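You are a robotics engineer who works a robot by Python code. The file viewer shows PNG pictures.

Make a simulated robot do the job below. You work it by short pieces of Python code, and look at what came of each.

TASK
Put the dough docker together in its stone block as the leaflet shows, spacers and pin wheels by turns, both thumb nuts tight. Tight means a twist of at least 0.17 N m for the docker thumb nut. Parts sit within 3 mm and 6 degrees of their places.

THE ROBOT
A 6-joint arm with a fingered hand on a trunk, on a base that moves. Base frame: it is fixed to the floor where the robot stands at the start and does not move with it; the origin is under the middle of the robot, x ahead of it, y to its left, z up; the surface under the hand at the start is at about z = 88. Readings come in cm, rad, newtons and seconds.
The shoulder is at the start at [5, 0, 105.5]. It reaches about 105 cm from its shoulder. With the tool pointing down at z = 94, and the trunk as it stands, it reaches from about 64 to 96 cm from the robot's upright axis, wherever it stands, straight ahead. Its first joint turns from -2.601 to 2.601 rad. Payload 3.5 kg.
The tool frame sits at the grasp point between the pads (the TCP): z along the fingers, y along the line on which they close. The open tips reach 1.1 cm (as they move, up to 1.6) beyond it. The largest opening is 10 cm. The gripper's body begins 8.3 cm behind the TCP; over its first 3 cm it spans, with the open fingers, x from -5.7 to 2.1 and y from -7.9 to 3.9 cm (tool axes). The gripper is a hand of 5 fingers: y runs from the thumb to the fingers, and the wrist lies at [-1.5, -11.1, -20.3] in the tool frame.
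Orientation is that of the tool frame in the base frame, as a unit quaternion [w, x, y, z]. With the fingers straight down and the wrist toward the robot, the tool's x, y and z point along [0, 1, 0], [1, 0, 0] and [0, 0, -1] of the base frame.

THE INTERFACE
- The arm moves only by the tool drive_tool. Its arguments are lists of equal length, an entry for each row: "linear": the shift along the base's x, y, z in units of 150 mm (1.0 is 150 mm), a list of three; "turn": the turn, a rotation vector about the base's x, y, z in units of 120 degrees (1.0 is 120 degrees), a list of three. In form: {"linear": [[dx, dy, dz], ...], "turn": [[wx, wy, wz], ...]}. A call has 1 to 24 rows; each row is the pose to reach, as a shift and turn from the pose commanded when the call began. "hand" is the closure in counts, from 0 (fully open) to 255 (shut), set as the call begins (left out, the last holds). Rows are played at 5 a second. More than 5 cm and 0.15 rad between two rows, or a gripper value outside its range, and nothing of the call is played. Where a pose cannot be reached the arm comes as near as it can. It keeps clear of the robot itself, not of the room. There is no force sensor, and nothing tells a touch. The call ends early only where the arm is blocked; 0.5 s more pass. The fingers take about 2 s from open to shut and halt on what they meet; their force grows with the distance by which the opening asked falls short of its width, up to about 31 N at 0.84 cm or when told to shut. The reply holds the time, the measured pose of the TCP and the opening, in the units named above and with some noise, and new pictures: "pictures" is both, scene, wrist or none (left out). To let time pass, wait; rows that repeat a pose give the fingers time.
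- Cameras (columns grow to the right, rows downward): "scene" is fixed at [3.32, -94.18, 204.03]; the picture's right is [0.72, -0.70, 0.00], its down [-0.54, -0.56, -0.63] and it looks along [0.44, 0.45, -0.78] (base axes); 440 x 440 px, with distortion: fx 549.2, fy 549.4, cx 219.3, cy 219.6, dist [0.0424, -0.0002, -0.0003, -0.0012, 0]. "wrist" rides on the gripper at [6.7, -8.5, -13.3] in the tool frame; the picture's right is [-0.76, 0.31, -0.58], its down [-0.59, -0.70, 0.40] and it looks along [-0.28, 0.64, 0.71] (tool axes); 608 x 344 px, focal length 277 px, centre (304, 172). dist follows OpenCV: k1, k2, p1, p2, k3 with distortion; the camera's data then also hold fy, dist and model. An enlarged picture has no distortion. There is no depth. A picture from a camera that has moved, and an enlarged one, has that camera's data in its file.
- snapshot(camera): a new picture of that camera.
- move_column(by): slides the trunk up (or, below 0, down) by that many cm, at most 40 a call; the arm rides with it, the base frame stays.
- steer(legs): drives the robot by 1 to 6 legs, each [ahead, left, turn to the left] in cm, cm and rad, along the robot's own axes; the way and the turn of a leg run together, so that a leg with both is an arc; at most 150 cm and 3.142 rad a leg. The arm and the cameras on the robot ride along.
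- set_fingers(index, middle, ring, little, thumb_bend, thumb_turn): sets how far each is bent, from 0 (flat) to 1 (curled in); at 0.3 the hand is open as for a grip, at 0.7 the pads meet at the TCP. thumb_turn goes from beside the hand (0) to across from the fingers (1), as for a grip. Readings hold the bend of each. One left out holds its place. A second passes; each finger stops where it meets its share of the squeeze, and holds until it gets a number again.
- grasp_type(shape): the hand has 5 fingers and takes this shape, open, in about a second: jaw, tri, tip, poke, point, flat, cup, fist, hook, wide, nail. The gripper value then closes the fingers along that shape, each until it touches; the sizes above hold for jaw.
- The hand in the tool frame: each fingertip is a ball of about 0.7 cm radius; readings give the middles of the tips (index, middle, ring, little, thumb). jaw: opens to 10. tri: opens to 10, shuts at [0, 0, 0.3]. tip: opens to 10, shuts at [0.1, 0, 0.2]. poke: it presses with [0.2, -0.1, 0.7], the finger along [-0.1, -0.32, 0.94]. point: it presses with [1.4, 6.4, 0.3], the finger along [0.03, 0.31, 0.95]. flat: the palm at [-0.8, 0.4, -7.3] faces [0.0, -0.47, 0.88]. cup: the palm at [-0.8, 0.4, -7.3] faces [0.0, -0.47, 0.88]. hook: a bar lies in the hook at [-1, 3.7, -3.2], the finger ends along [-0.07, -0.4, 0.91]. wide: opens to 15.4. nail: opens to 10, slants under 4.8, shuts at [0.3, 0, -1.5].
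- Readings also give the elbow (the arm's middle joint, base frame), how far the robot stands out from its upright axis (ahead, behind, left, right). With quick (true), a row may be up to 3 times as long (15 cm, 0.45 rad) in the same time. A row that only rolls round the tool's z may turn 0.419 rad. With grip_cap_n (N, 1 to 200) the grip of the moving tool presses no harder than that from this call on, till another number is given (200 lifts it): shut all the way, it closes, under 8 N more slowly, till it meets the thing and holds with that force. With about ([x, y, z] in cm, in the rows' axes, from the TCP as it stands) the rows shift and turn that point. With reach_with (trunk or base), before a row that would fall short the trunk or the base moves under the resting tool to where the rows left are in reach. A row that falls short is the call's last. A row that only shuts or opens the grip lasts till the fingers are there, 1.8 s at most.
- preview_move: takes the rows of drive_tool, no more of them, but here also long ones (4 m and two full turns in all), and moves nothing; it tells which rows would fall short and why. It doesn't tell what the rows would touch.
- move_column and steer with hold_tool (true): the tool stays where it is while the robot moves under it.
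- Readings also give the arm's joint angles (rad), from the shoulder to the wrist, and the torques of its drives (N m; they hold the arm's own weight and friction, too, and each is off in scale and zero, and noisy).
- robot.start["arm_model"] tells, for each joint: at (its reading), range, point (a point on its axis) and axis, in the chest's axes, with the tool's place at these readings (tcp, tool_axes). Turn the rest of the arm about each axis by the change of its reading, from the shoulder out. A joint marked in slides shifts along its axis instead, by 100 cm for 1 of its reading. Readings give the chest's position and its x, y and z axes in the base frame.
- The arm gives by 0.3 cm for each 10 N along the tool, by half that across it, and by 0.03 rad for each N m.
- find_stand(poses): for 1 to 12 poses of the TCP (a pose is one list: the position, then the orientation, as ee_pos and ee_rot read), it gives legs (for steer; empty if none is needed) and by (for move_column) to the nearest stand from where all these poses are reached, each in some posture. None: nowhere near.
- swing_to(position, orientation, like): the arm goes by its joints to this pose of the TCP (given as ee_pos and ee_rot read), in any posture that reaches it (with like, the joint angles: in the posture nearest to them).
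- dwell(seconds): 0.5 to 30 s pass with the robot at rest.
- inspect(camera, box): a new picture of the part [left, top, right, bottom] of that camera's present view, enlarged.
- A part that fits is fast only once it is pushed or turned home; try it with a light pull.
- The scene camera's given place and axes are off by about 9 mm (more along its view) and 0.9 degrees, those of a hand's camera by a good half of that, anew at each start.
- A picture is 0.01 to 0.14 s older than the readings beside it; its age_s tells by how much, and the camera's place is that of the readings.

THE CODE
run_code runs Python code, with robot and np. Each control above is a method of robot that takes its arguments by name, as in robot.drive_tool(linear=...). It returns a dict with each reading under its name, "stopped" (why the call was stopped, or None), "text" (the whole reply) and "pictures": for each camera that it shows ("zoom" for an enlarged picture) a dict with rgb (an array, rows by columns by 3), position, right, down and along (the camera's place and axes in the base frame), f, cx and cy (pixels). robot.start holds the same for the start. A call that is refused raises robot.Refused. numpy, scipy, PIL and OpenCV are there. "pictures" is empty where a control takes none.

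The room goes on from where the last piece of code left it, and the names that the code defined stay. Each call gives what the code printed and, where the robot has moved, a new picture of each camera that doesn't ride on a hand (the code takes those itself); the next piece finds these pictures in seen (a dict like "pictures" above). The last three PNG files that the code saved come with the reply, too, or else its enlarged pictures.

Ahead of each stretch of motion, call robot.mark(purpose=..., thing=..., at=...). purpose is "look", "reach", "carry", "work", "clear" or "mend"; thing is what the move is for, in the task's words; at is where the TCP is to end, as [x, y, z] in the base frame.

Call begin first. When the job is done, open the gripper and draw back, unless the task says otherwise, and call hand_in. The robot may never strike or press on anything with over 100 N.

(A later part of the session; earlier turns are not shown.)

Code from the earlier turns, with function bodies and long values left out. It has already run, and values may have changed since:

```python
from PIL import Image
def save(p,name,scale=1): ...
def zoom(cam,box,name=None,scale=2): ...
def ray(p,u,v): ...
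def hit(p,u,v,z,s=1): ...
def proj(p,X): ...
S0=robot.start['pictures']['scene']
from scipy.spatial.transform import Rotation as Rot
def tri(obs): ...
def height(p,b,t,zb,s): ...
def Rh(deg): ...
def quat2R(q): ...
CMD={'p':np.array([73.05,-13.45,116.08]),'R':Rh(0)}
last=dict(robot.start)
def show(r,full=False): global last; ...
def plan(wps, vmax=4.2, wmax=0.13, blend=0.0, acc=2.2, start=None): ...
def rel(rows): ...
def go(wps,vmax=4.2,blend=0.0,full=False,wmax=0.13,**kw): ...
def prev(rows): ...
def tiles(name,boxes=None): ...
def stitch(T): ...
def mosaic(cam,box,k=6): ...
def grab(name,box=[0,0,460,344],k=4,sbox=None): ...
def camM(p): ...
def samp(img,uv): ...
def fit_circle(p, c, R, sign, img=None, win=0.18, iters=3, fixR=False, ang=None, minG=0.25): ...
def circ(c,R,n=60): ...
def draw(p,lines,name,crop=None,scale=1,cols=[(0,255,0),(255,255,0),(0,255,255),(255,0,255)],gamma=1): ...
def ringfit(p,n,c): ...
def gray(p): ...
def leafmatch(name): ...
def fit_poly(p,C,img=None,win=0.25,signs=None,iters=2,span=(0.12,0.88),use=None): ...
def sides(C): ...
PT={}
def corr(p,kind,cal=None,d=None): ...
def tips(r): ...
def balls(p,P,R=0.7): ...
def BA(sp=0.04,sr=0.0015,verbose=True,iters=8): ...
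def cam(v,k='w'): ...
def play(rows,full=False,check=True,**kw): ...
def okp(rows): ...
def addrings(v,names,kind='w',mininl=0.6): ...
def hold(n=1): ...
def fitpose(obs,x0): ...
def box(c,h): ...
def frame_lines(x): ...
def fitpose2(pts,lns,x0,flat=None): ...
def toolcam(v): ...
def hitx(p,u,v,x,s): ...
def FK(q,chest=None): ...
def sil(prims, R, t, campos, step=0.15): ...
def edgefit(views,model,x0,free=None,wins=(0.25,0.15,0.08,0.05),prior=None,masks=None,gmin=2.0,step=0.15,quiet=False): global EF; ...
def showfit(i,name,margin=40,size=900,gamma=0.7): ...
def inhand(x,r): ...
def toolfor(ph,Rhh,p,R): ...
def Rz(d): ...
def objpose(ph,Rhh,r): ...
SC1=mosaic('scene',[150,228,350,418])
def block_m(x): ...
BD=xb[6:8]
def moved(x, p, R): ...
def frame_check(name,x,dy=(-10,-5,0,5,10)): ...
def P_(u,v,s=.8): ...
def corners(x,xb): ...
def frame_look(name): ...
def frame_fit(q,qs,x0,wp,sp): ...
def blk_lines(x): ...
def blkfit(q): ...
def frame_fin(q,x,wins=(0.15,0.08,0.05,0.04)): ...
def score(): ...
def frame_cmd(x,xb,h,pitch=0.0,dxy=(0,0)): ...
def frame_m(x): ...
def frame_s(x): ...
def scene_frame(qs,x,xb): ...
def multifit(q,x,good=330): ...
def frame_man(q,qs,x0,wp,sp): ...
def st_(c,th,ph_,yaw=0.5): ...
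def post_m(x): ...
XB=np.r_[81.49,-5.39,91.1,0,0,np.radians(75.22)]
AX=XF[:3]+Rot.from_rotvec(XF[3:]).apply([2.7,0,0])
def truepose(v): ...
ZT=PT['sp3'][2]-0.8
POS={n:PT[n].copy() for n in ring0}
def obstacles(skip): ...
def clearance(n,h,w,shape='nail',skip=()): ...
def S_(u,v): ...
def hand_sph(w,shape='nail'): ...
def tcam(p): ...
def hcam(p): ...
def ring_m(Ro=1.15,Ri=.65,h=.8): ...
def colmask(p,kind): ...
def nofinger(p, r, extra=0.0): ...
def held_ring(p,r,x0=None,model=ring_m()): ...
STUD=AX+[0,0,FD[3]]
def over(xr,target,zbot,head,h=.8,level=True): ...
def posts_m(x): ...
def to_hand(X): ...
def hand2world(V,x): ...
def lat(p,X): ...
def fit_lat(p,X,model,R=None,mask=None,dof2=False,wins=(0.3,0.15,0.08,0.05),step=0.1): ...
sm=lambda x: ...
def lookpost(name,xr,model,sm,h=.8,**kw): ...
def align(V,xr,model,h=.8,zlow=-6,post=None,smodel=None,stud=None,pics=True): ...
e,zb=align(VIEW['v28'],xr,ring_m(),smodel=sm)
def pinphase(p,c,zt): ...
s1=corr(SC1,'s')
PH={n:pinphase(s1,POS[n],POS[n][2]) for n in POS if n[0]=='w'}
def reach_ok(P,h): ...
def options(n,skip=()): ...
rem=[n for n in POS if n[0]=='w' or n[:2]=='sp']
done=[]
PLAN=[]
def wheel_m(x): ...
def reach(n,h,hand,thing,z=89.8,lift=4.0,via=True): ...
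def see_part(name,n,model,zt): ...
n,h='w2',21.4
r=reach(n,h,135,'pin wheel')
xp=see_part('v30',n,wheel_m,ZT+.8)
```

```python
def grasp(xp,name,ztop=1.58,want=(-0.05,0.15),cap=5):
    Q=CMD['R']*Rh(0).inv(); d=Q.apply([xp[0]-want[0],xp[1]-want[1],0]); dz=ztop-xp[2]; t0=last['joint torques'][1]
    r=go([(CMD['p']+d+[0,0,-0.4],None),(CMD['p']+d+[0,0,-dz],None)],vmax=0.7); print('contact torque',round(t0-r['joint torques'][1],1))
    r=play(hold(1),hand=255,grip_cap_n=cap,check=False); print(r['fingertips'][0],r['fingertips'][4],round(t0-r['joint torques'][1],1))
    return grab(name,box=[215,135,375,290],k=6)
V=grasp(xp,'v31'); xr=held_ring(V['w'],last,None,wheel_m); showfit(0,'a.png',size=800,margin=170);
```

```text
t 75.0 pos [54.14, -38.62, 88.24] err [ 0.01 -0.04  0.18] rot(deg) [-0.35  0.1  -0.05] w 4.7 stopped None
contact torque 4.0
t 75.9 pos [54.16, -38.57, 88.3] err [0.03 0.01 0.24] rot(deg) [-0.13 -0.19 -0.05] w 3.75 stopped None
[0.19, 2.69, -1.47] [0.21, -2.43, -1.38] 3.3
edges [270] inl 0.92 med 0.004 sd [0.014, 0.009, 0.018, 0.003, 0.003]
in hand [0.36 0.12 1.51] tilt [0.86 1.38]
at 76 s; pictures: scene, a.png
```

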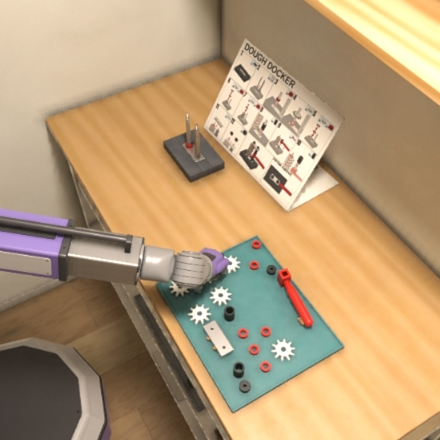

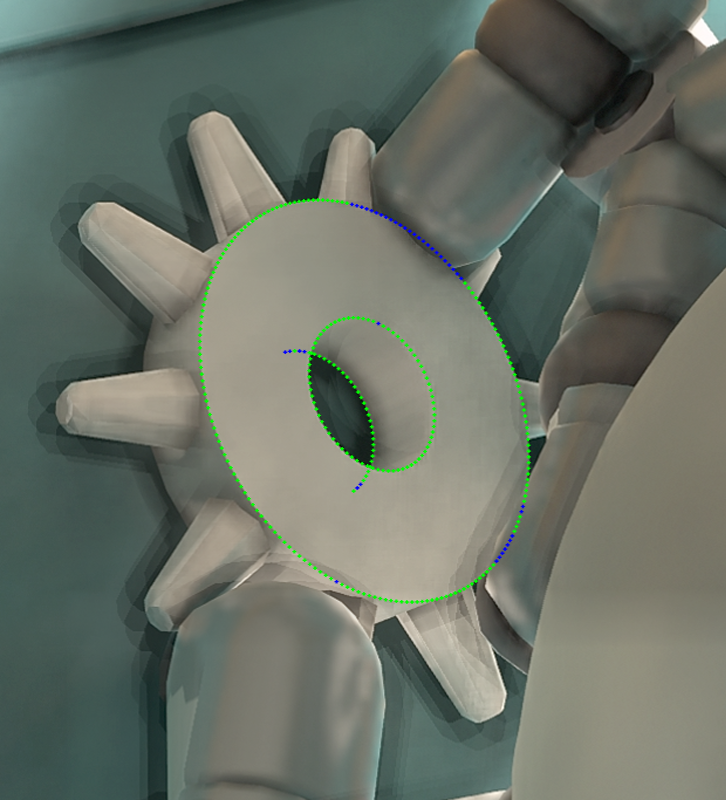

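```python
robot.mark(purpose='carry',thing='pin wheel',at=[AX[0],AX[1],100.3])
r=go([(CMD['p']+[0,0,2.5],None)],vmax=0.8); print(r['fingertips'])
V=grab('v32',box=[215,135,375,290],k=6); xr=held_ring(V['w'],last,xr,wheel_m); showfit(0,'a.png',size=800,margin=170);
```

```text
t 77.2 pos [54.1, -38.47, 90.51] err [-0.03  0.11 -0.05] rot(deg) [-0.41  0.   -0.21] w 3.49 stopped None
[[0.21, 2.46, -1.41], [-0.94, -1.47, -4.1], [-2.27, -1.91, -4.88], [-3.29, -1.73, -5.79], [0.24, -2.41, -1.45]]
edges [275] inl 0.96 med 0.005 sd [0.012, 0.009, 0.016, 0.002, 0.002]
in hand [0.29 0.12 1.5 ] tilt [2.25 2.81]
at 77 s; pictures: scene, a.png
```

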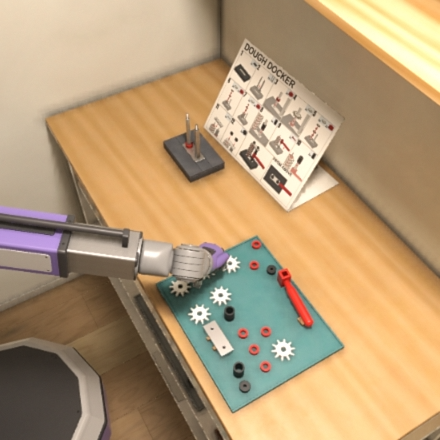

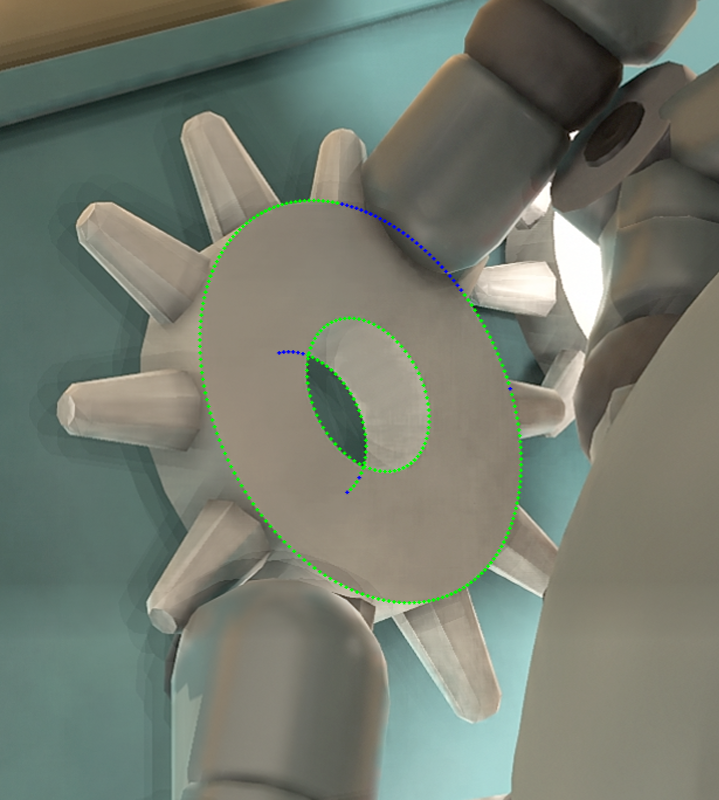

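```python
BIAS=np.array([0.08,-0.10,0.0])
def carry(xr,stud=None,zb=0.5,h=.8,head=-15,lift=0.0):
    stud=STUD if stud is None else stud
    p_,R_=over(xr,stud,stud[2]+zb,head,h=h); p_=p_+BIAS; p0=CMD['p'].copy(); d=(p_-p0)*[1,1,0]; d/=np.linalg.norm(d)
    hi=max(0,STUD[2]+0.5-(stud[2]+zb))
    mid=Rot.from_rotvec((R_*CMD['R'].inv()).as_rotvec()*0.1)*CMD['R']
    W=([(p0+[0,0,lift],None,0.9)] if lift else [])+[(p0+d*1.5+[0,0,lift+4.5],mid),(p_-d*9+[0,0,1.3+hi],R_),(p_+[0,0,0.9+hi],R_,2.5),(p_,R_,0.8)]
    r=go(W,blend=1.2,wmax=0.14); print(r['fingertips'][0],r['fingertips'][4],r['joint torques'][1]); return r
swm=lambda x:[('circ',[0,0,0],.65),('near',[0,0,0],1.7)]
r=carry(xr); xr,e,zb=lookpost('v33',xr,wheel_m,swm,zlow=-8); draw(cam('v33'),[],'a.png',gamma=0.7,scale=0.7);
```

```text
t 81.8 pos [82.06, -2.8, 103.52] err [-0.01  0.12  0.18] rot(deg) [-0.19  0.34  0.03] w 1.58 stopped None
[0.44, 1.26, -1.42] [0.15, -1.58, -1.5] 17.04
edges [123] inl 0.8 med 0.017 sd [0.028, 0.017, 0.036, 0.006, 0.007]
in hand [0.06 0.46 1.85] tilt [1.27 1.58]
lat w 0.173 s -0.242 offset [ 0.27 -0.06] bottom z 0.89 0.56 scores 101 97 26 tilt [-1.36 -0.71] axle s 0.055
at 82 s; pictures: scene, c.png, a.png
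```

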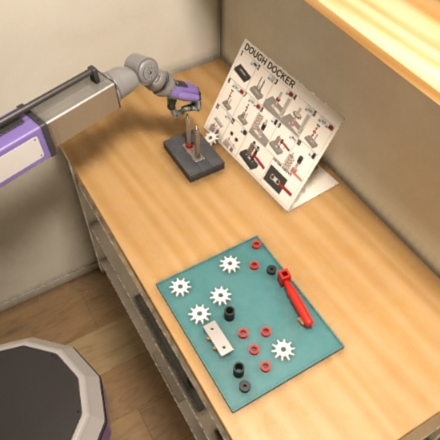

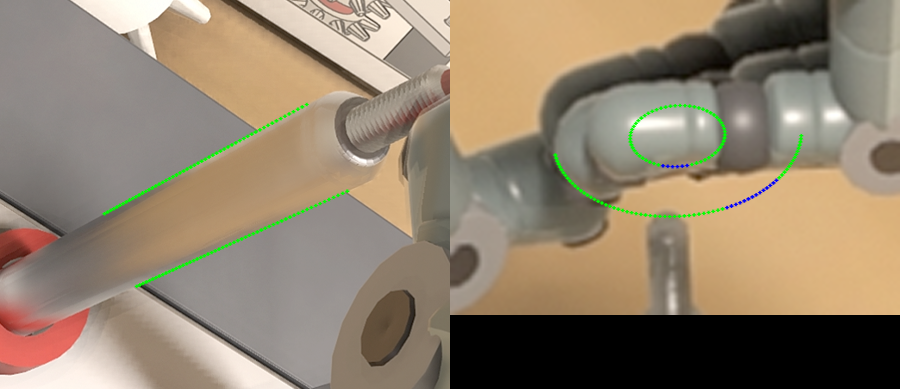

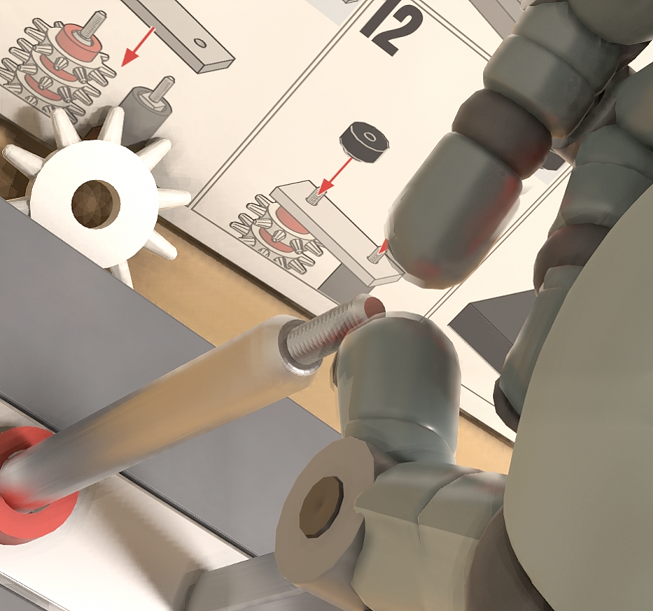

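```python
V=grab('v34',box=[150,100,320,260],k=6,sbox=[175,100,248,173]); q=cam('v34'); qs=cam('v34','s')
draw(q,[],'a.png',gamma=0.8,scale=0.9); draw(qs,[],'b.png',scale=2.2)
```

```text
at 82 s; pictures: a.png, b.png
```

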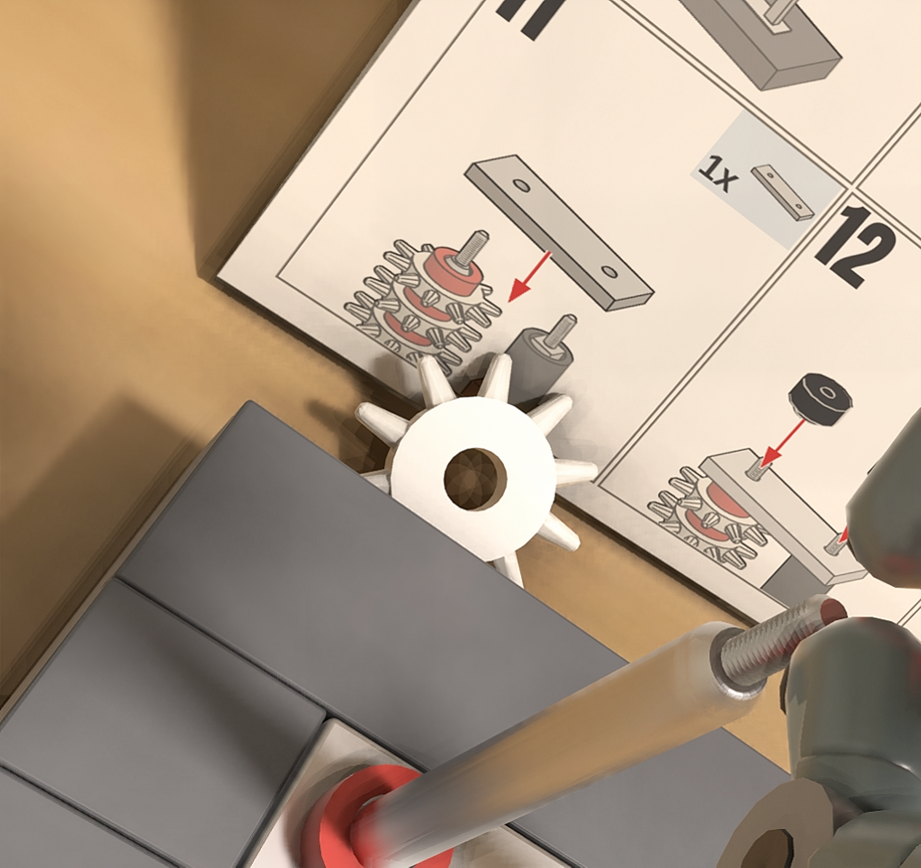

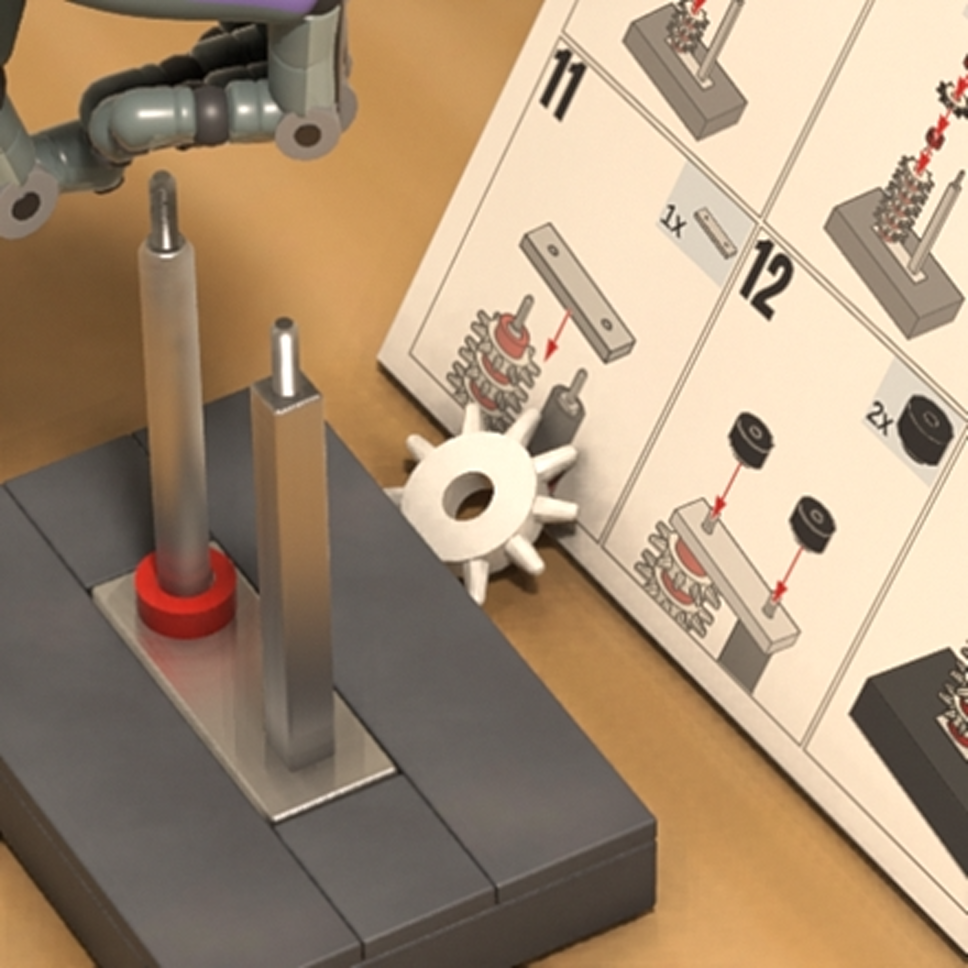

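```python
def locate(q,qs):
    xb=edgefit([q],blk_lines2,XB,wins=(0.3,0.15,0.06),free=[0,1],step=0.15,quiet=True); return xb[:3]-XB[:3]
def blk_lines2(x):
    L,W=BD; r=0.03
    return [('line',[L-r,2.0,-r],[L-r,-W+.3,-r]),('line',[-2,-W+r,-r],[L-.3,-W+r,-r]),('line',[4.8,-1.67,-.06],[8.3,-1.67,-.06]),('line',[4.8,1.66,-.06],[8.3,1.66,-.06])]
d=locate(q,qs); print(d); q['position']=q['position']-d
X,e_=tri([(q,475,479,.9),(qs,468,495,2.2)]); print(X,e_)
wm2=lambda x:[('circ',[0,0,0],1.7),('circ',[0,0,0],.65)]
best=None
for t in(15,25,35):
    xw=edgefit([q,qs],wm2,np.r_[X,(Rz(-15)*Rot.from_euler('y',-t,degrees=True)*Rz(15)).as_rotvec()],free=[0,1,2,3,4],wins=(0.25,0.12,0.06,0.04),step=0.08,quiet=True); s=score()
    if best is None or s>best[0]: best=(s,xw)
xw=edgefit([q,qs],wm2,best[1],free=[0,1,2,3,4],wins=(0.05,),step=0.08); Rw=Rot.from_rotvec(xw[3:]); nW=Rw.apply([0,0,1]); print(xw[:3],nW,np.degrees(np.arccos(nW[2])))
Rb=Rot.from_rotvec(XB[3:])
def B_(X): return Rb.inv().apply(np.array(X)-XB[:3]*[1,1,0])
print('in block axes',B_(xw[:3]),Rb.inv().apply(nW))
a=np.linspace(0,2*np.pi,360,endpoint=False); tot=0
for rr in(2.1,2.3,2.5):
    I=samp(q['rgb'][...,2].astype(float),proj(q,xw[:3]+Rw.apply(np.c_[rr*np.cos(a),rr*np.sin(a),np.full(360,-.36)]))); tot+=(I*np.exp(1j*10*a)).sum()
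pw=np.angle(tot)/10
pins=np.array([xw[:3]+Rw.apply([2.7*np.cos(pw+k*np.pi/5),2.7*np.sin(pw+k*np.pi/5),-.4]) for k in range(10)]); print(B_(pins))
draw(q,list(pins),'a.png',crop=[330,330,730,730],scale=2)
LP=np.array([PT[n] for n in PT if n[0]=='L']); c=LP.mean(0); nl=np.linalg.svd(LP-c)[2][2]; nl*=-np.sign(nl[0]); print('leaflet',c,nl,B_(c),Rb.inv().apply(nl),np.degrees(np.arcsin(nl[2])))
def onleaf(p,u,v,s=1):
    o,d=ray(p,u/s,v/s); return o+d*((c-o)@nl)/(d@nl)
s0_=corr(S0,'s'); LC=np.array([onleaf(s0_,*u) for u in[(204,127),(245,39),(344,118),(289,210)]]); print(LC,B_(LC)); LEAF=(c.copy(),nl.copy())
```

```text
[0.13 0.14 0.  ]
[90.16 -3.66 89.94] [0.01, 0.01]
edges [232, 254] inl 0.88 med 0.012 sd [0.003, 0.002, 0.003, 0.003, 0.005]
[90.16 -3.66 89.94] [-0.44  0.08  0.89] 26.503384824182756
in block axes [ 3.88 -7.94 89.94] [-0.03  0.45  0.89]
[[  4.84 -10.36  90.74]
 [  6.15  -9.41  90.31]
 [  6.59  -7.97  89.61]
 [  6.    -6.58  88.89]
 [  4.61  -5.77  88.45]
 [  2.94  -5.87  88.43]
 [  1.64  -6.82  88.86]
 [  1.2   -8.27  89.57]
 [  1.79  -9.66  90.28]
 [  3.18 -10.46  90.73]]
leaflet [ 95.93 -20.14 101.  ] [-0.85  0.16  0.5 ] [-10.58 -17.73 101.  ] [-0.06  0.86  0.5 ] 30.02230334268361
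[[ 92.95   2.03  88.8 ]
 [107.55  -0.66 114.5 ]
 [ 99.87 -41.62 114.59]
 [ 85.43 -39.33  89.31]] [[ 10.1   -9.18  88.8 ]
 [ 11.22 -23.99 114.5 ]
 [-30.34 -27.01 114.59]
 [-31.81 -12.47  89.31]]
at 82 s; pictures: a.png
```

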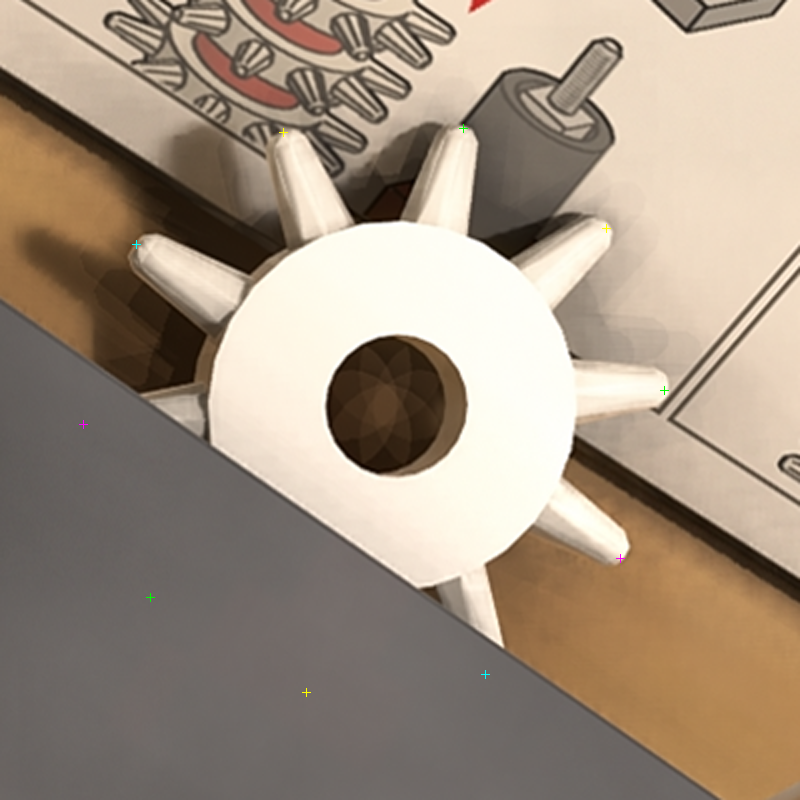

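```python
BODY=[(x_,y_,z_,1.6) for x_ in(0.6,-1.0,-2.6,-4.2) for y_,z_ in((2.3,-8.8),(0,-9.8),(-2.5,-11))]+[(-1.5,-5.5,-13.2,4.4),(-1.5,-8,-16.3,4.8),(-1.5,-11.1,-20.3,6.3),(6.7,-8.7,-13.8,2.6),(4,-8,-14.5,2),(0.2,-4.3,-7.5,2.0)]
CURL=[(-1,-1.14,-3.3,.85),(-1,1,-3.1,.8),(-1,2.8,-3.7,1.1),(-1,2.8,-6,1.1),(-2.4,-1.7,-4.1,.85),(-2.7,.5,-3.6,.85),(-3,2.5,-4,1.1),(-3.3,-1.5,-4.9,.85),(-4,.3,-4.6,.85),(-4.7,2,-5,1.1)]
SH={'point':(np.array([1.38,6.18,-.37]),np.array(BODY+CURL+[(1.35,5.6,-2.2,.8),(1.3,4.9,-4.4,1.1),(1.2,4.2,-6.5,1.1),(0,-3.8,-4,1.4),(0,-2.5,-2.3,1.3),(0,-.5,-1.8,.9)])),
    'poke':(np.array([.27,.12,.04]),np.array(BODY+CURL+[(.4,.7,-1.6,.8),(.6,1.5,-3.8,1.1),(.7,2.2,-6.3,1.1),(0,-4,-4,1.4),(0,-3,-2.5,1.3)]))}
ZTAB=88.35
def W_(b): return XB[:3]*[1,1,0]+Rb.apply(b)
def world_clear(X,rad,stack=0):
    b=B_(X); out={}
    def cyl(cx,R,top): return np.hypot(np.maximum(np.hypot(b[:,0]-cx,b[:,1])-R,0),np.maximum(b[:,2]-top,0))-rad
    out['axle']=cyl(2.7,.6,103.6).min(); out['bar']=cyl(-2.7,.85,103.6).min()
    out['block']=(np.linalg.norm(np.maximum(np.c_[abs(b[:,0])-8.55,abs(b[:,1])-5.85,b[:,2]-91.1],0),axis=1)-rad).min()
    dl=(X-LEAF[0])@LEAF[1]; out['leaf']=(np.hypot(np.maximum(dl,0),np.maximum(b[:,0]-11,0))-rad).min(); out['table']=(X[:,2]-ZTAB-rad).min()
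    return out
def Rtool(h,p,l): return Rz(-14.8)*Rot.from_euler('y',-l,degrees=True)*Rz(14.8+h)*Rot.from_euler('y',p,degrees=True)*Rh(0)
def evalpose(sh,R,tipb):
    t,S=SH[sh]; P=W_(tipb)-R.apply(t); X=P+R.apply(S[:,:3]); rad=S[:,3]; Wc=P+R.apply([-1.5,-11.1,-20.3]); v=np.array([5,0,120.75])-Wc; D=np.linalg.norm(v)
    X=np.vstack([X]+[Wc+v/D*s for s in(6,12,18,24,30)]); rad=np.r_[rad,5.5,5.5,8.5,8.5,8.5]
    return world_clear(X,rad),D,P
res=[]
for sh in SH:
  for h in range(-120,100,10):
    for p in range(-10,50,10):
      for l in range(-10,35,5):
        for path in([[3.85,-7.85,89.7],[0,-8,89.7],[-4,-8.2,89.6],[-9,-8.3,89.5],[-14,-6,89.2]],[[3.85,-7.85,89.7],[9,-7.7,89.7],[14,-5,89.2]]):
            R=Rtool(h,p,l); c0,D,_=evalpose(sh,R,path[0])
            if min(c0.values())<0.4 or D>80.8: continue
            E=[evalpose(sh,R,t) for t in path]; res.append((round(min(min(e[0].values()) for e in E),2),round(max(e[1] for e in E),1),sh,h,p,l,path[-1][0]))
for r_ in sorted([r_ for r_ in res if r_[1]<80.8],reverse=True)[:25]: print(r_)
```

```text
(np.float64(1.14), np.float64(80.3), 'point', 50, 30, 10, -14)
(np.float64(1.12), np.float64(80.6), 'point', 30, 30, 5, -14)
(np.float64(1.11), np.float64(80.6), 'point', 50, 40, 15, -14)
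(np.float64(1.09), np.float64(80.2), 'point', 40, 40, 15, -14)
(np.float64(1.0), np.float64(80.2), 'point', 40, 30, 10, 14)
(np.float64(1.0), np.float64(79.3), 'point', 40, 30, 10, -14)
(np.float64(0.91), np.float64(79.9), 'point', 60, 30, 15, 14)
(np.float64(0.91), np.float64(79.1), 'point', 60, 30, 15, -14)
(np.float64(0.84), np.float64(80.7), 'point', 30, 10, -10, -14)
(np.float64(0.84), np.float64(80.0), 'point', 70, 30, 15, -14)
(np.float64(0.8), np.float64(80.5), 'point', 50, 20, 5, -14)
(np.float64(0.78), np.float64(80.3), 'point', 70, 10, 15, -14)
(np.float64(0.71), np.float64(80.1), 'point', 70, 40, 20, 14)
(np.float64(0.71), np.float64(79.0), 'point', 70, 40, 20, -14)
(np.float64(0.67), np.float64(78.8), 'point', 70, 30, 20, 14)
(np.float64(0.65), np.float64(80.5), 'point', 80, 10, 20, -14)
(np.float64(0.63), np.float64(79.0), 'point', 80, 20, 20, -14)
(np.float64(0.61), np.float64(80.5), 'point', 90, 20, 20, -14)
(np.float64(0.61), np.float64(79.9), 'point', 60, 10, 10, -14)
(np.float64(0.6), np.float64(79.7), 'point', 80, 30, 20, 14)
(np.float64(0.6), np.float64(78.8), 'point', 80, 30, 20, -14)
(np.float64(0.59), np.float64(80.3), 'point', 80, 40, 20, 14)
(np.float64(0.59), np.float64(79.9), 'point', 70, 0, 20, -14)
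(np.float64(0.59), np.float64(79.8), 'point', 60, 40, 20, 14)
(np.float64(0.59), np.float64(79.1), 'point', 80, 40, 20, -14)
at 82 s; pictures: none, as the robot has not moved
```

```python
robot.mark(purpose='mend',thing='pin wheel',at=[88.5,-7.5,93])
r=go([(CMD['p']+[0,0,3.5],None)],vmax=2)
r=robot.grasp_type(shape='point'); show(r); print(r['fingertips'],r['bend'])
TIP=np.array(r['fingertips'][0]); Rp=Rtool(50,30,11)
def tip_pose(b,R=None): R=Rp if R is None else R; return W_(b)-R.apply(TIP),R
def check_rows(rows,sh='point'):
    out={}
    for P,R in rows:
        c,D,_=evalpose(sh,R,B_(P+R.apply(SH[sh][0])))
        for k in c: out[k]=min(out.get(k,99),round(float(c[k]),1))
        out['D']=max(out.get('D',0),round(D,1))
    return out
for wp in ([tip_pose([1.5,-9.3,104]),tip_pose([3.85,-7.85,97]),tip_pose([3.85,-7.85,93.2])],[tip_pose([2,-10,103]),tip_pose([3.85,-8.1,96]),tip_pose([3.85,-7.85,93.2])]):
    rows=plan(wp,vmax=2.5,blend=1); print(len(rows),check_rows(rows),okp(rows)[0])
```

```text
t 83.3 pos [82.07, -2.89, 106.89] err [-0.    0.03  0.05] rot(deg) [-0.19  0.34  0.03] w 0.0 stopped None
t 84.9 pos [82.07, -2.89, 106.87] err [-0.    0.03  0.03] rot(deg) [-0.19  0.34  0.03] w 0.0 stopped None
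[[1.44, 6.55, -0.5], [-0.96, -1.85, -4.15], [-2.39, -2.14, -4.32], [-3.45, -1.81, -4.71], [1.91, 3.31, -2.41]] [0.23, 0.97, 0.96, 0.95, 1.0, 0.56]
15 {'axle': 3.8, 'bar': 1.6, 'block': 3.6, 'leaf': 3.3, 'table': 6.0, 'D': np.float64(80.9)} True
14 {'axle': 3.8, 'bar': 1.6, 'block': 3.6, 'leaf': 3.3, 'table': 6.0, 'D': np.float64(81.3)} True
at 85 s; pictures: scene
```

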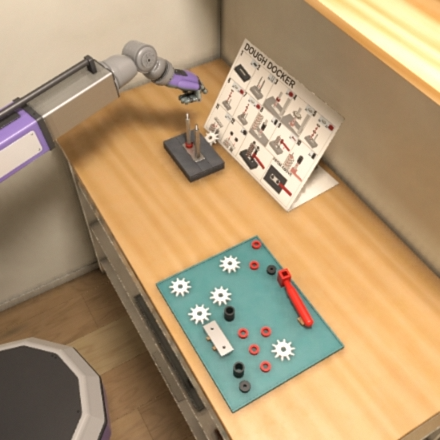

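```python
SH['point']=(TIP,np.array(BODY+CURL+[(1.4,5.9,-2.2,.8),(1.3,5.1,-4.4,1.1),(1.2,4.3,-6.5,1.1),(1.9,3.3,-2.4,.85),(1.6,.8,-2,1.25),(1.2,-1.8,-3.5,1.4)]))
rows=plan([tip_pose([1.5,-9.3,104]),tip_pose([3.85,-7.7,97]),tip_pose([3.85,-7.6,92.6])+(1.2,)],vmax=2.5,blend=1); print(check_rows(rows), evalpose('point',Rp,[3.85,-7.85,89.8])[0])
r=play(rows); print(r['fingertips'][0],r['joint torques'])
V=grab('v35',box=[200,60,420,300],k=5,sbox=[175,100,248,173]); q=cam('v35'); qs=cam('v35','s')
draw(q,balls(q,tips(r)[[0]])+[xw[:3]],'a.png',gamma=0.8,scale=0.8); draw(qs,balls(qs,tips(r)[[0]]),'b.png',scale=2)
```

```text
{'axle': 3.3, 'bar': 1.3, 'block': 2.8, 'leaf': 3.2, 'table': 5.2, 'D': np.float64(80.9)} {'axle': np.float64(2.384262323081114), 'bar': np.float64(1.375993100069274), 'block': np.float64(0.8398998138508021), 'leaf': np.float64(1.602911912470208), 'table': np.float64(2.444452118359462)}
t 88.8 pos [86.59, -8.85, 95.11] err [-0.02  0.09 -0.05] rot(deg) [-0.3   0.01  0.05] w 9.33 stopped None
[1.37, 6.19, -0.46] [0.22, 20.17, -0.43, -3.05, 0.69, 0.16, -0.11]
at 89 s; pictures: scene, a.png, b.png
```

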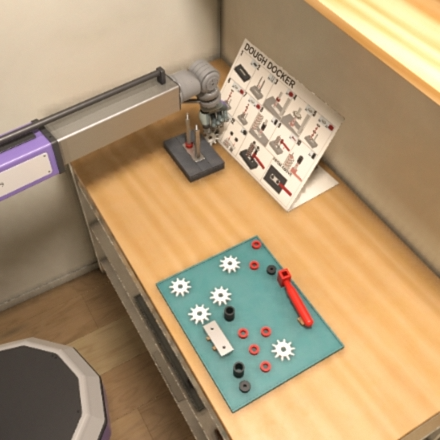

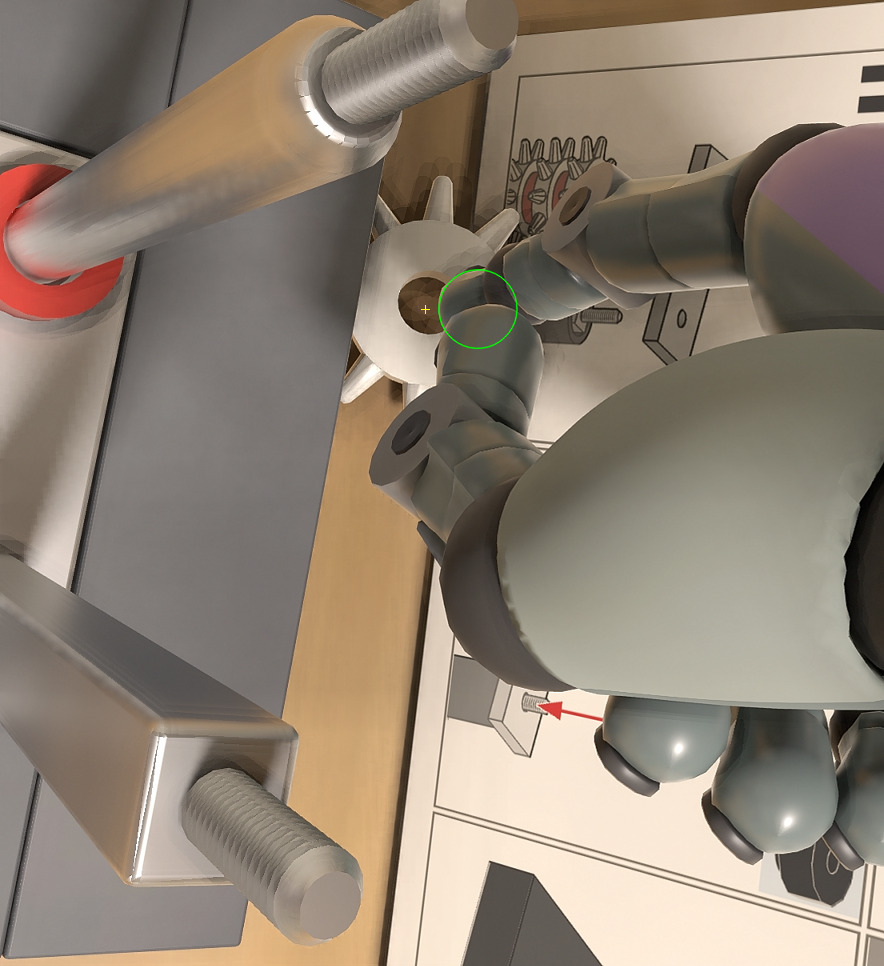

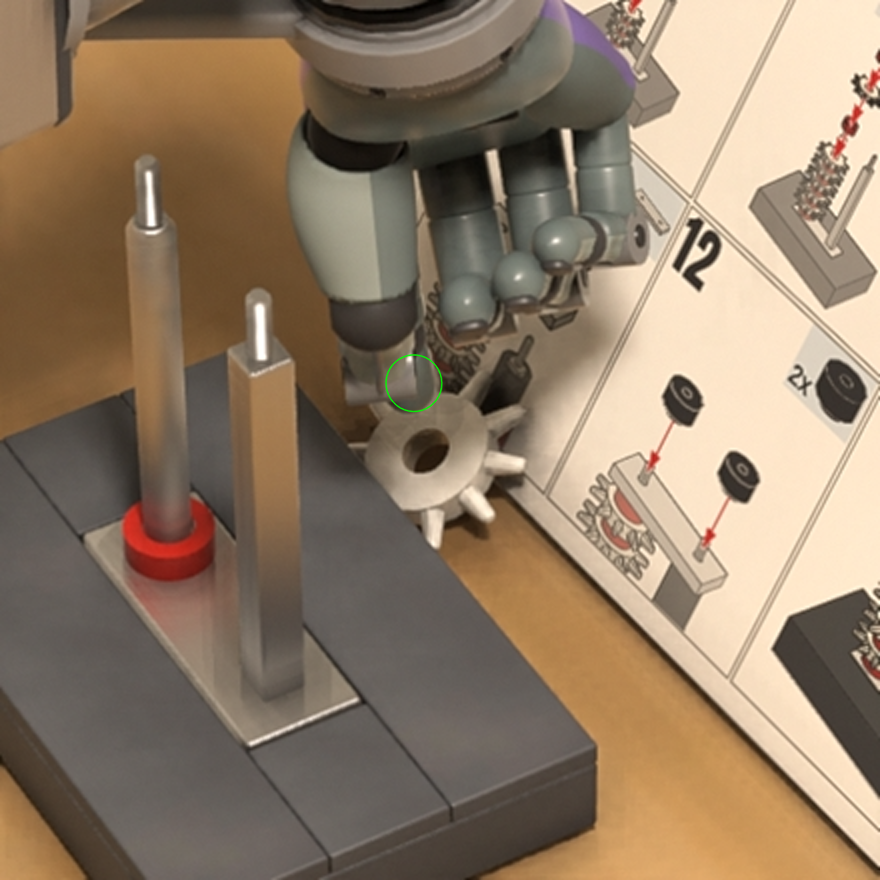

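```python
TIP=np.array([1.37,6.19,-0.46]); SH['point']=(TIP,SH['point'][1])
hb=B_(xw[:3]); nb=Rb.inv().apply(nW)
rows=plan([tip_pose(hb+nb*1.2),tip_pose(hb+nb*0.1)+(0.5,)],vmax=0.9,blend=0.3); print(check_rows(rows))
r=play(rows); print(r['fingertips'][0],r['joint torques'])
V=grab('v36',box=[260,80,380,200],k=6,sbox=[175,100,248,173]); q=cam('v36'); qs=cam('v36','s')
draw(q,[],'a.png',gamma=0.7,scale=1.1); draw(qs,[],'b.png',scale=4,crop=[130,130,330,330],gamma=0.8)
```

```text
{'axle': 2.2, 'bar': 1.2, 'block': 1.0, 'leaf': 1.5, 'table': 2.6, 'D': np.float64(79.9)}
t 90.2 pos [87.06, -8.68, 92.52] err [-0.03  0.01  0.06] rot(deg) [-0.27  0.01  0.09] w 9.33 stopped None
[1.37, 6.19, -0.46] [0.04, 19.28, -0.04, -2.78, 0.7, 0.07, -0.19]
at 90 s; pictures: scene, a.png, b.png
```

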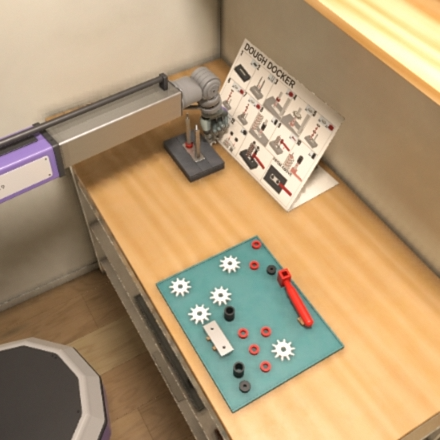

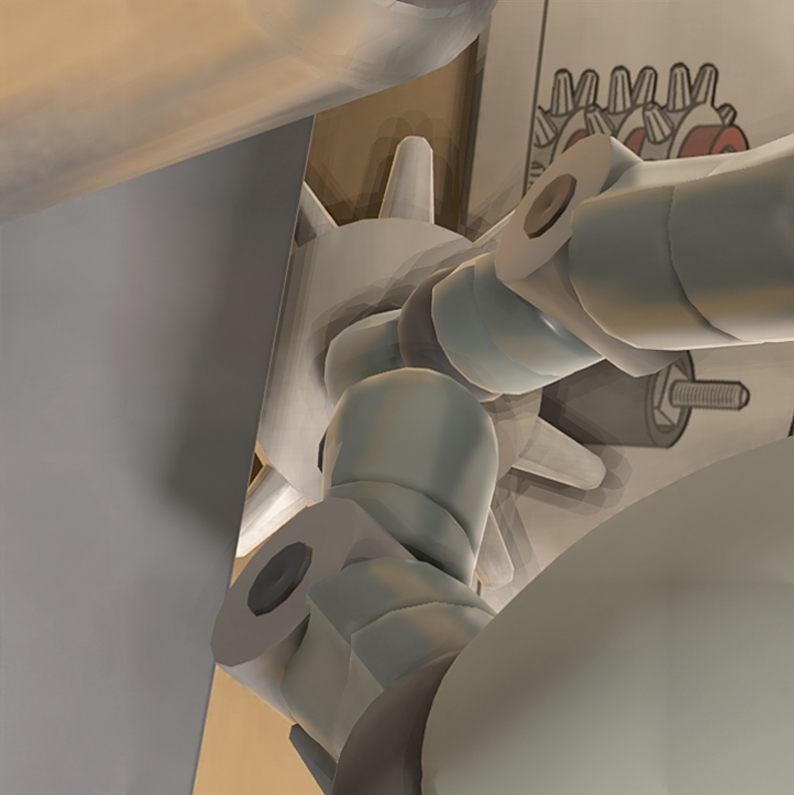

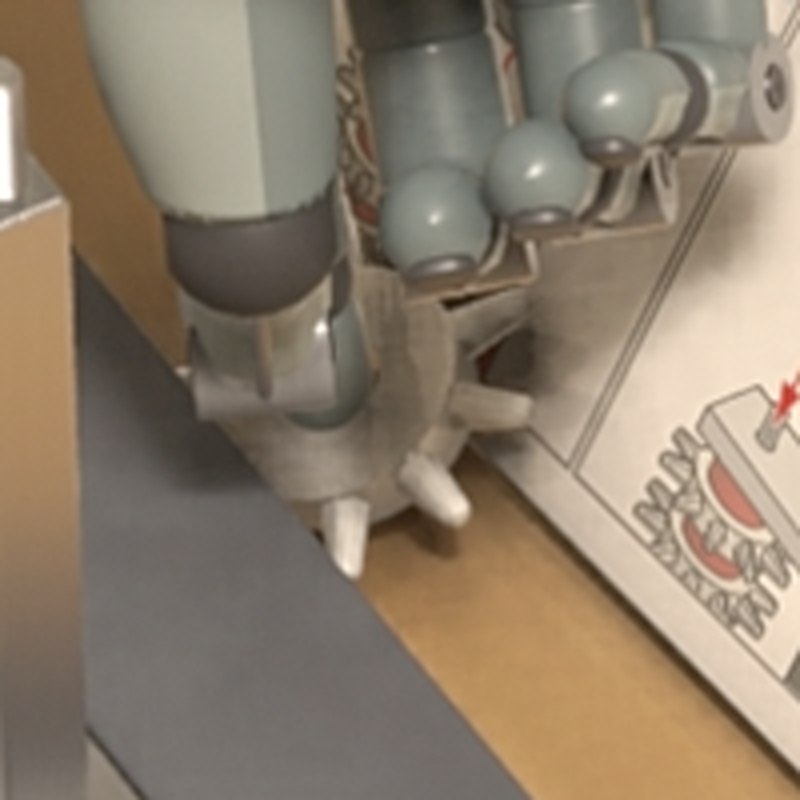

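```python
rows=plan([tip_pose([-2,-8.05,89.78]),tip_pose([-6,-8.12,89.62])],vmax=1.0,blend=0.3); print(check_rows(rows))
r=play(rows); print(r['fingertips'][0],r['joint torques'])
V=grab('v37',box=[260,80,380,200],k=6,sbox=[185,120,258,193]); q=cam('v37'); qs=cam('v37','s')
draw(q,[],'a.png',gamma=0.7,scale=1.1); draw(qs,[],'b.png',scale=2,gamma=0.8)
```

```text
{'axle': 2.6, 'bar': 1.4, 'block': 0.6, 'leaf': 1.5, 'table': 2.1, 'D': np.float64(79.8)}
t 92.5 pos [84.86, -18.29, 91.99] err [ 0.07  0.01 -0.06] rot(deg) [ 0.04 -0.14 -0.01] w 9.33 stopped None
[1.39, 6.27, -0.33] [0.93, 18.38, -0.22, -3.38, 0.38, 0.03, -0.2]
at 92 s; pictures: scene, a.png, b.png
```

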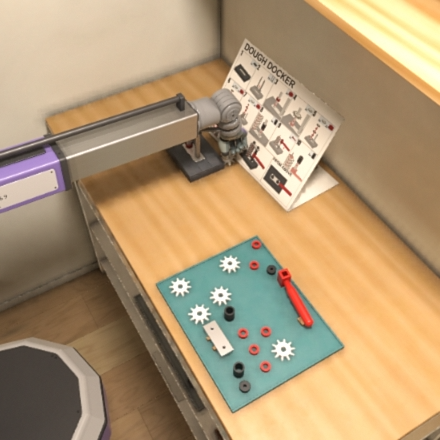

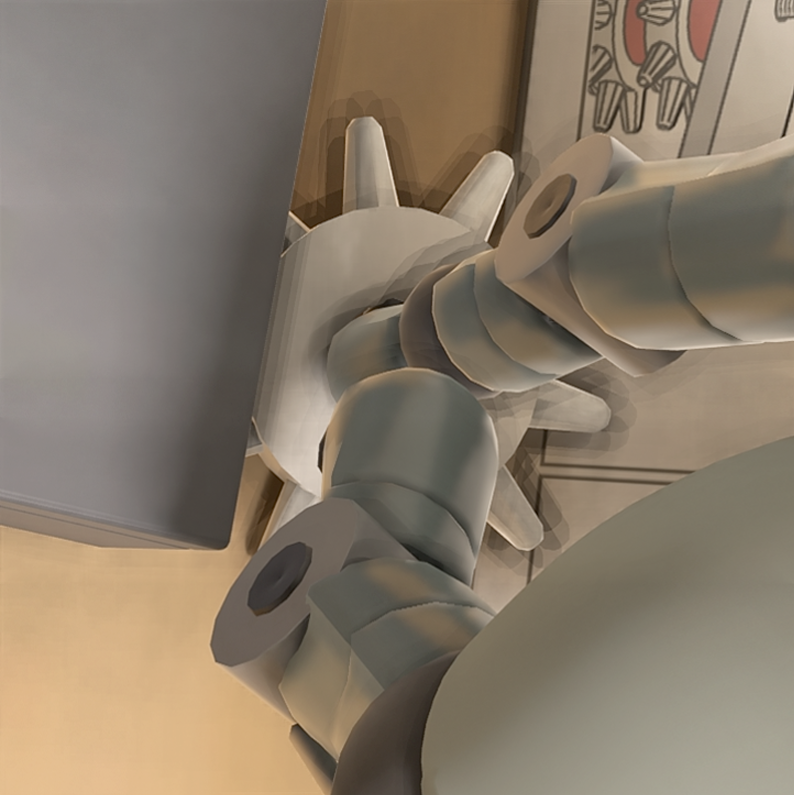

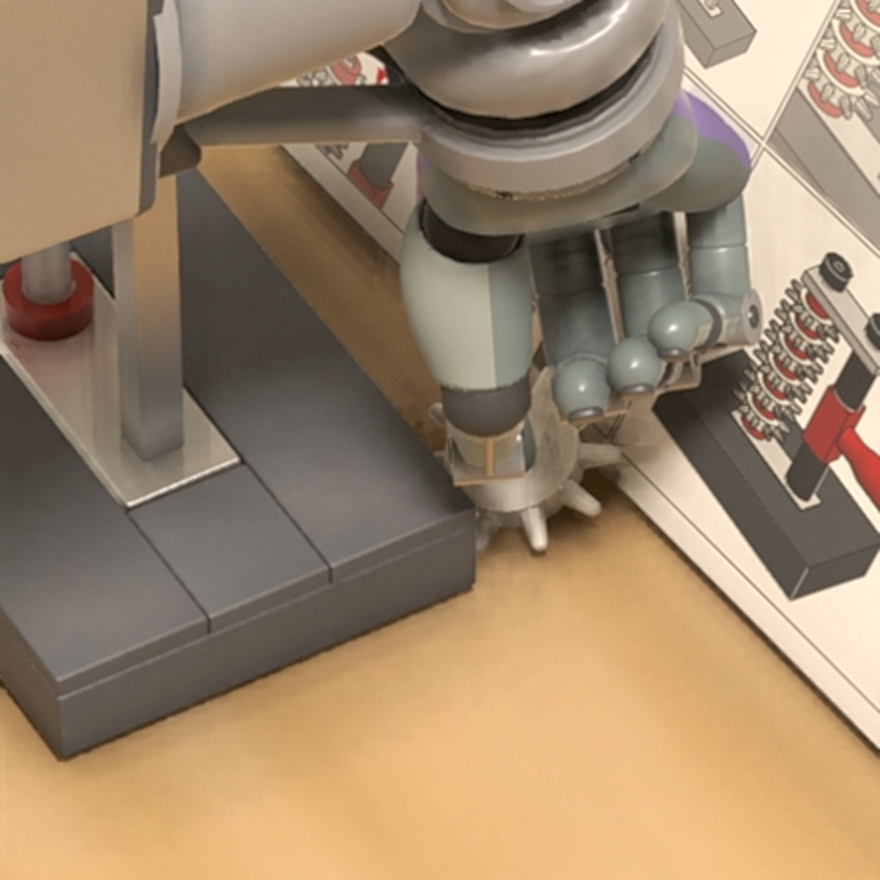

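```python
rows=plan([tip_pose([-11.3,-8.15,89.48]),tip_pose([-13,-7.2,89.32]),tip_pose([-16,-4.3,89.3])],vmax=1.0,blend=0.5); print(check_rows(rows))
r=play(rows); print(r['fingertips'][0],r['joint torques'])
c=W_([-16.1,-4.3,0]); p1=CMD['p']+[0,0,2]
rows=plan([(p1,None,0.9),(np.r_[c[:2],96],Rh(-15))],vmax=2.5,blend=0.8); print(check_rows(rows))
r=play(rows)
r=robot.grasp_type(shape='nail'); show(r)
V=grab('v38',box=[150,130,380,330],k=5,sbox=[185,140,258,213]); q=cam('v38'); qs=cam('v38','s')
draw(q,[circ(np.r_[c[:2],89.15],1.7)],'a.png',gamma=0.7,scale=0.8); draw(qs,[circ(np.r_[c[:2],89.15],1.7)],'b.png',scale=2,gamma=0.8)
```

```text
{'axle': 9.6, 'bar': 5.3, 'block': 0.6, 'leaf': 1.8, 'table': 1.8, 'D': np.float64(79.2)}
t 95.2 pos [78.57, -26.99, 91.69] err [ 0.03  0.   -0.04] rot(deg) [-0.11  0.15 -0.11] w 0.01 stopped None
[1.37, 6.28, -0.37] [-0.13, 18.96, -0.45, -3.18, 0.61, -0.06, 0.0]
{'axle': 11.1, 'bar': 6.8, 'block': 6.1, 'leaf': 4.5, 'table': 2.7, 'D': np.float64(75.7)}
t 98.3 pos [81.69, -22.18, 96.04] err [ 0.15 -0.13  0.04] rot(deg) [-0.14  0.18  0.05] w 0.01 stopped None
t 99.2 pos [81.68, -22.17, 96.05] err [ 0.14 -0.12  0.05] rot(deg) [-0.25 -0.05  0.14] w 10.02 stopped None
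at 99 s; pictures: scene, a.png, b.png
```

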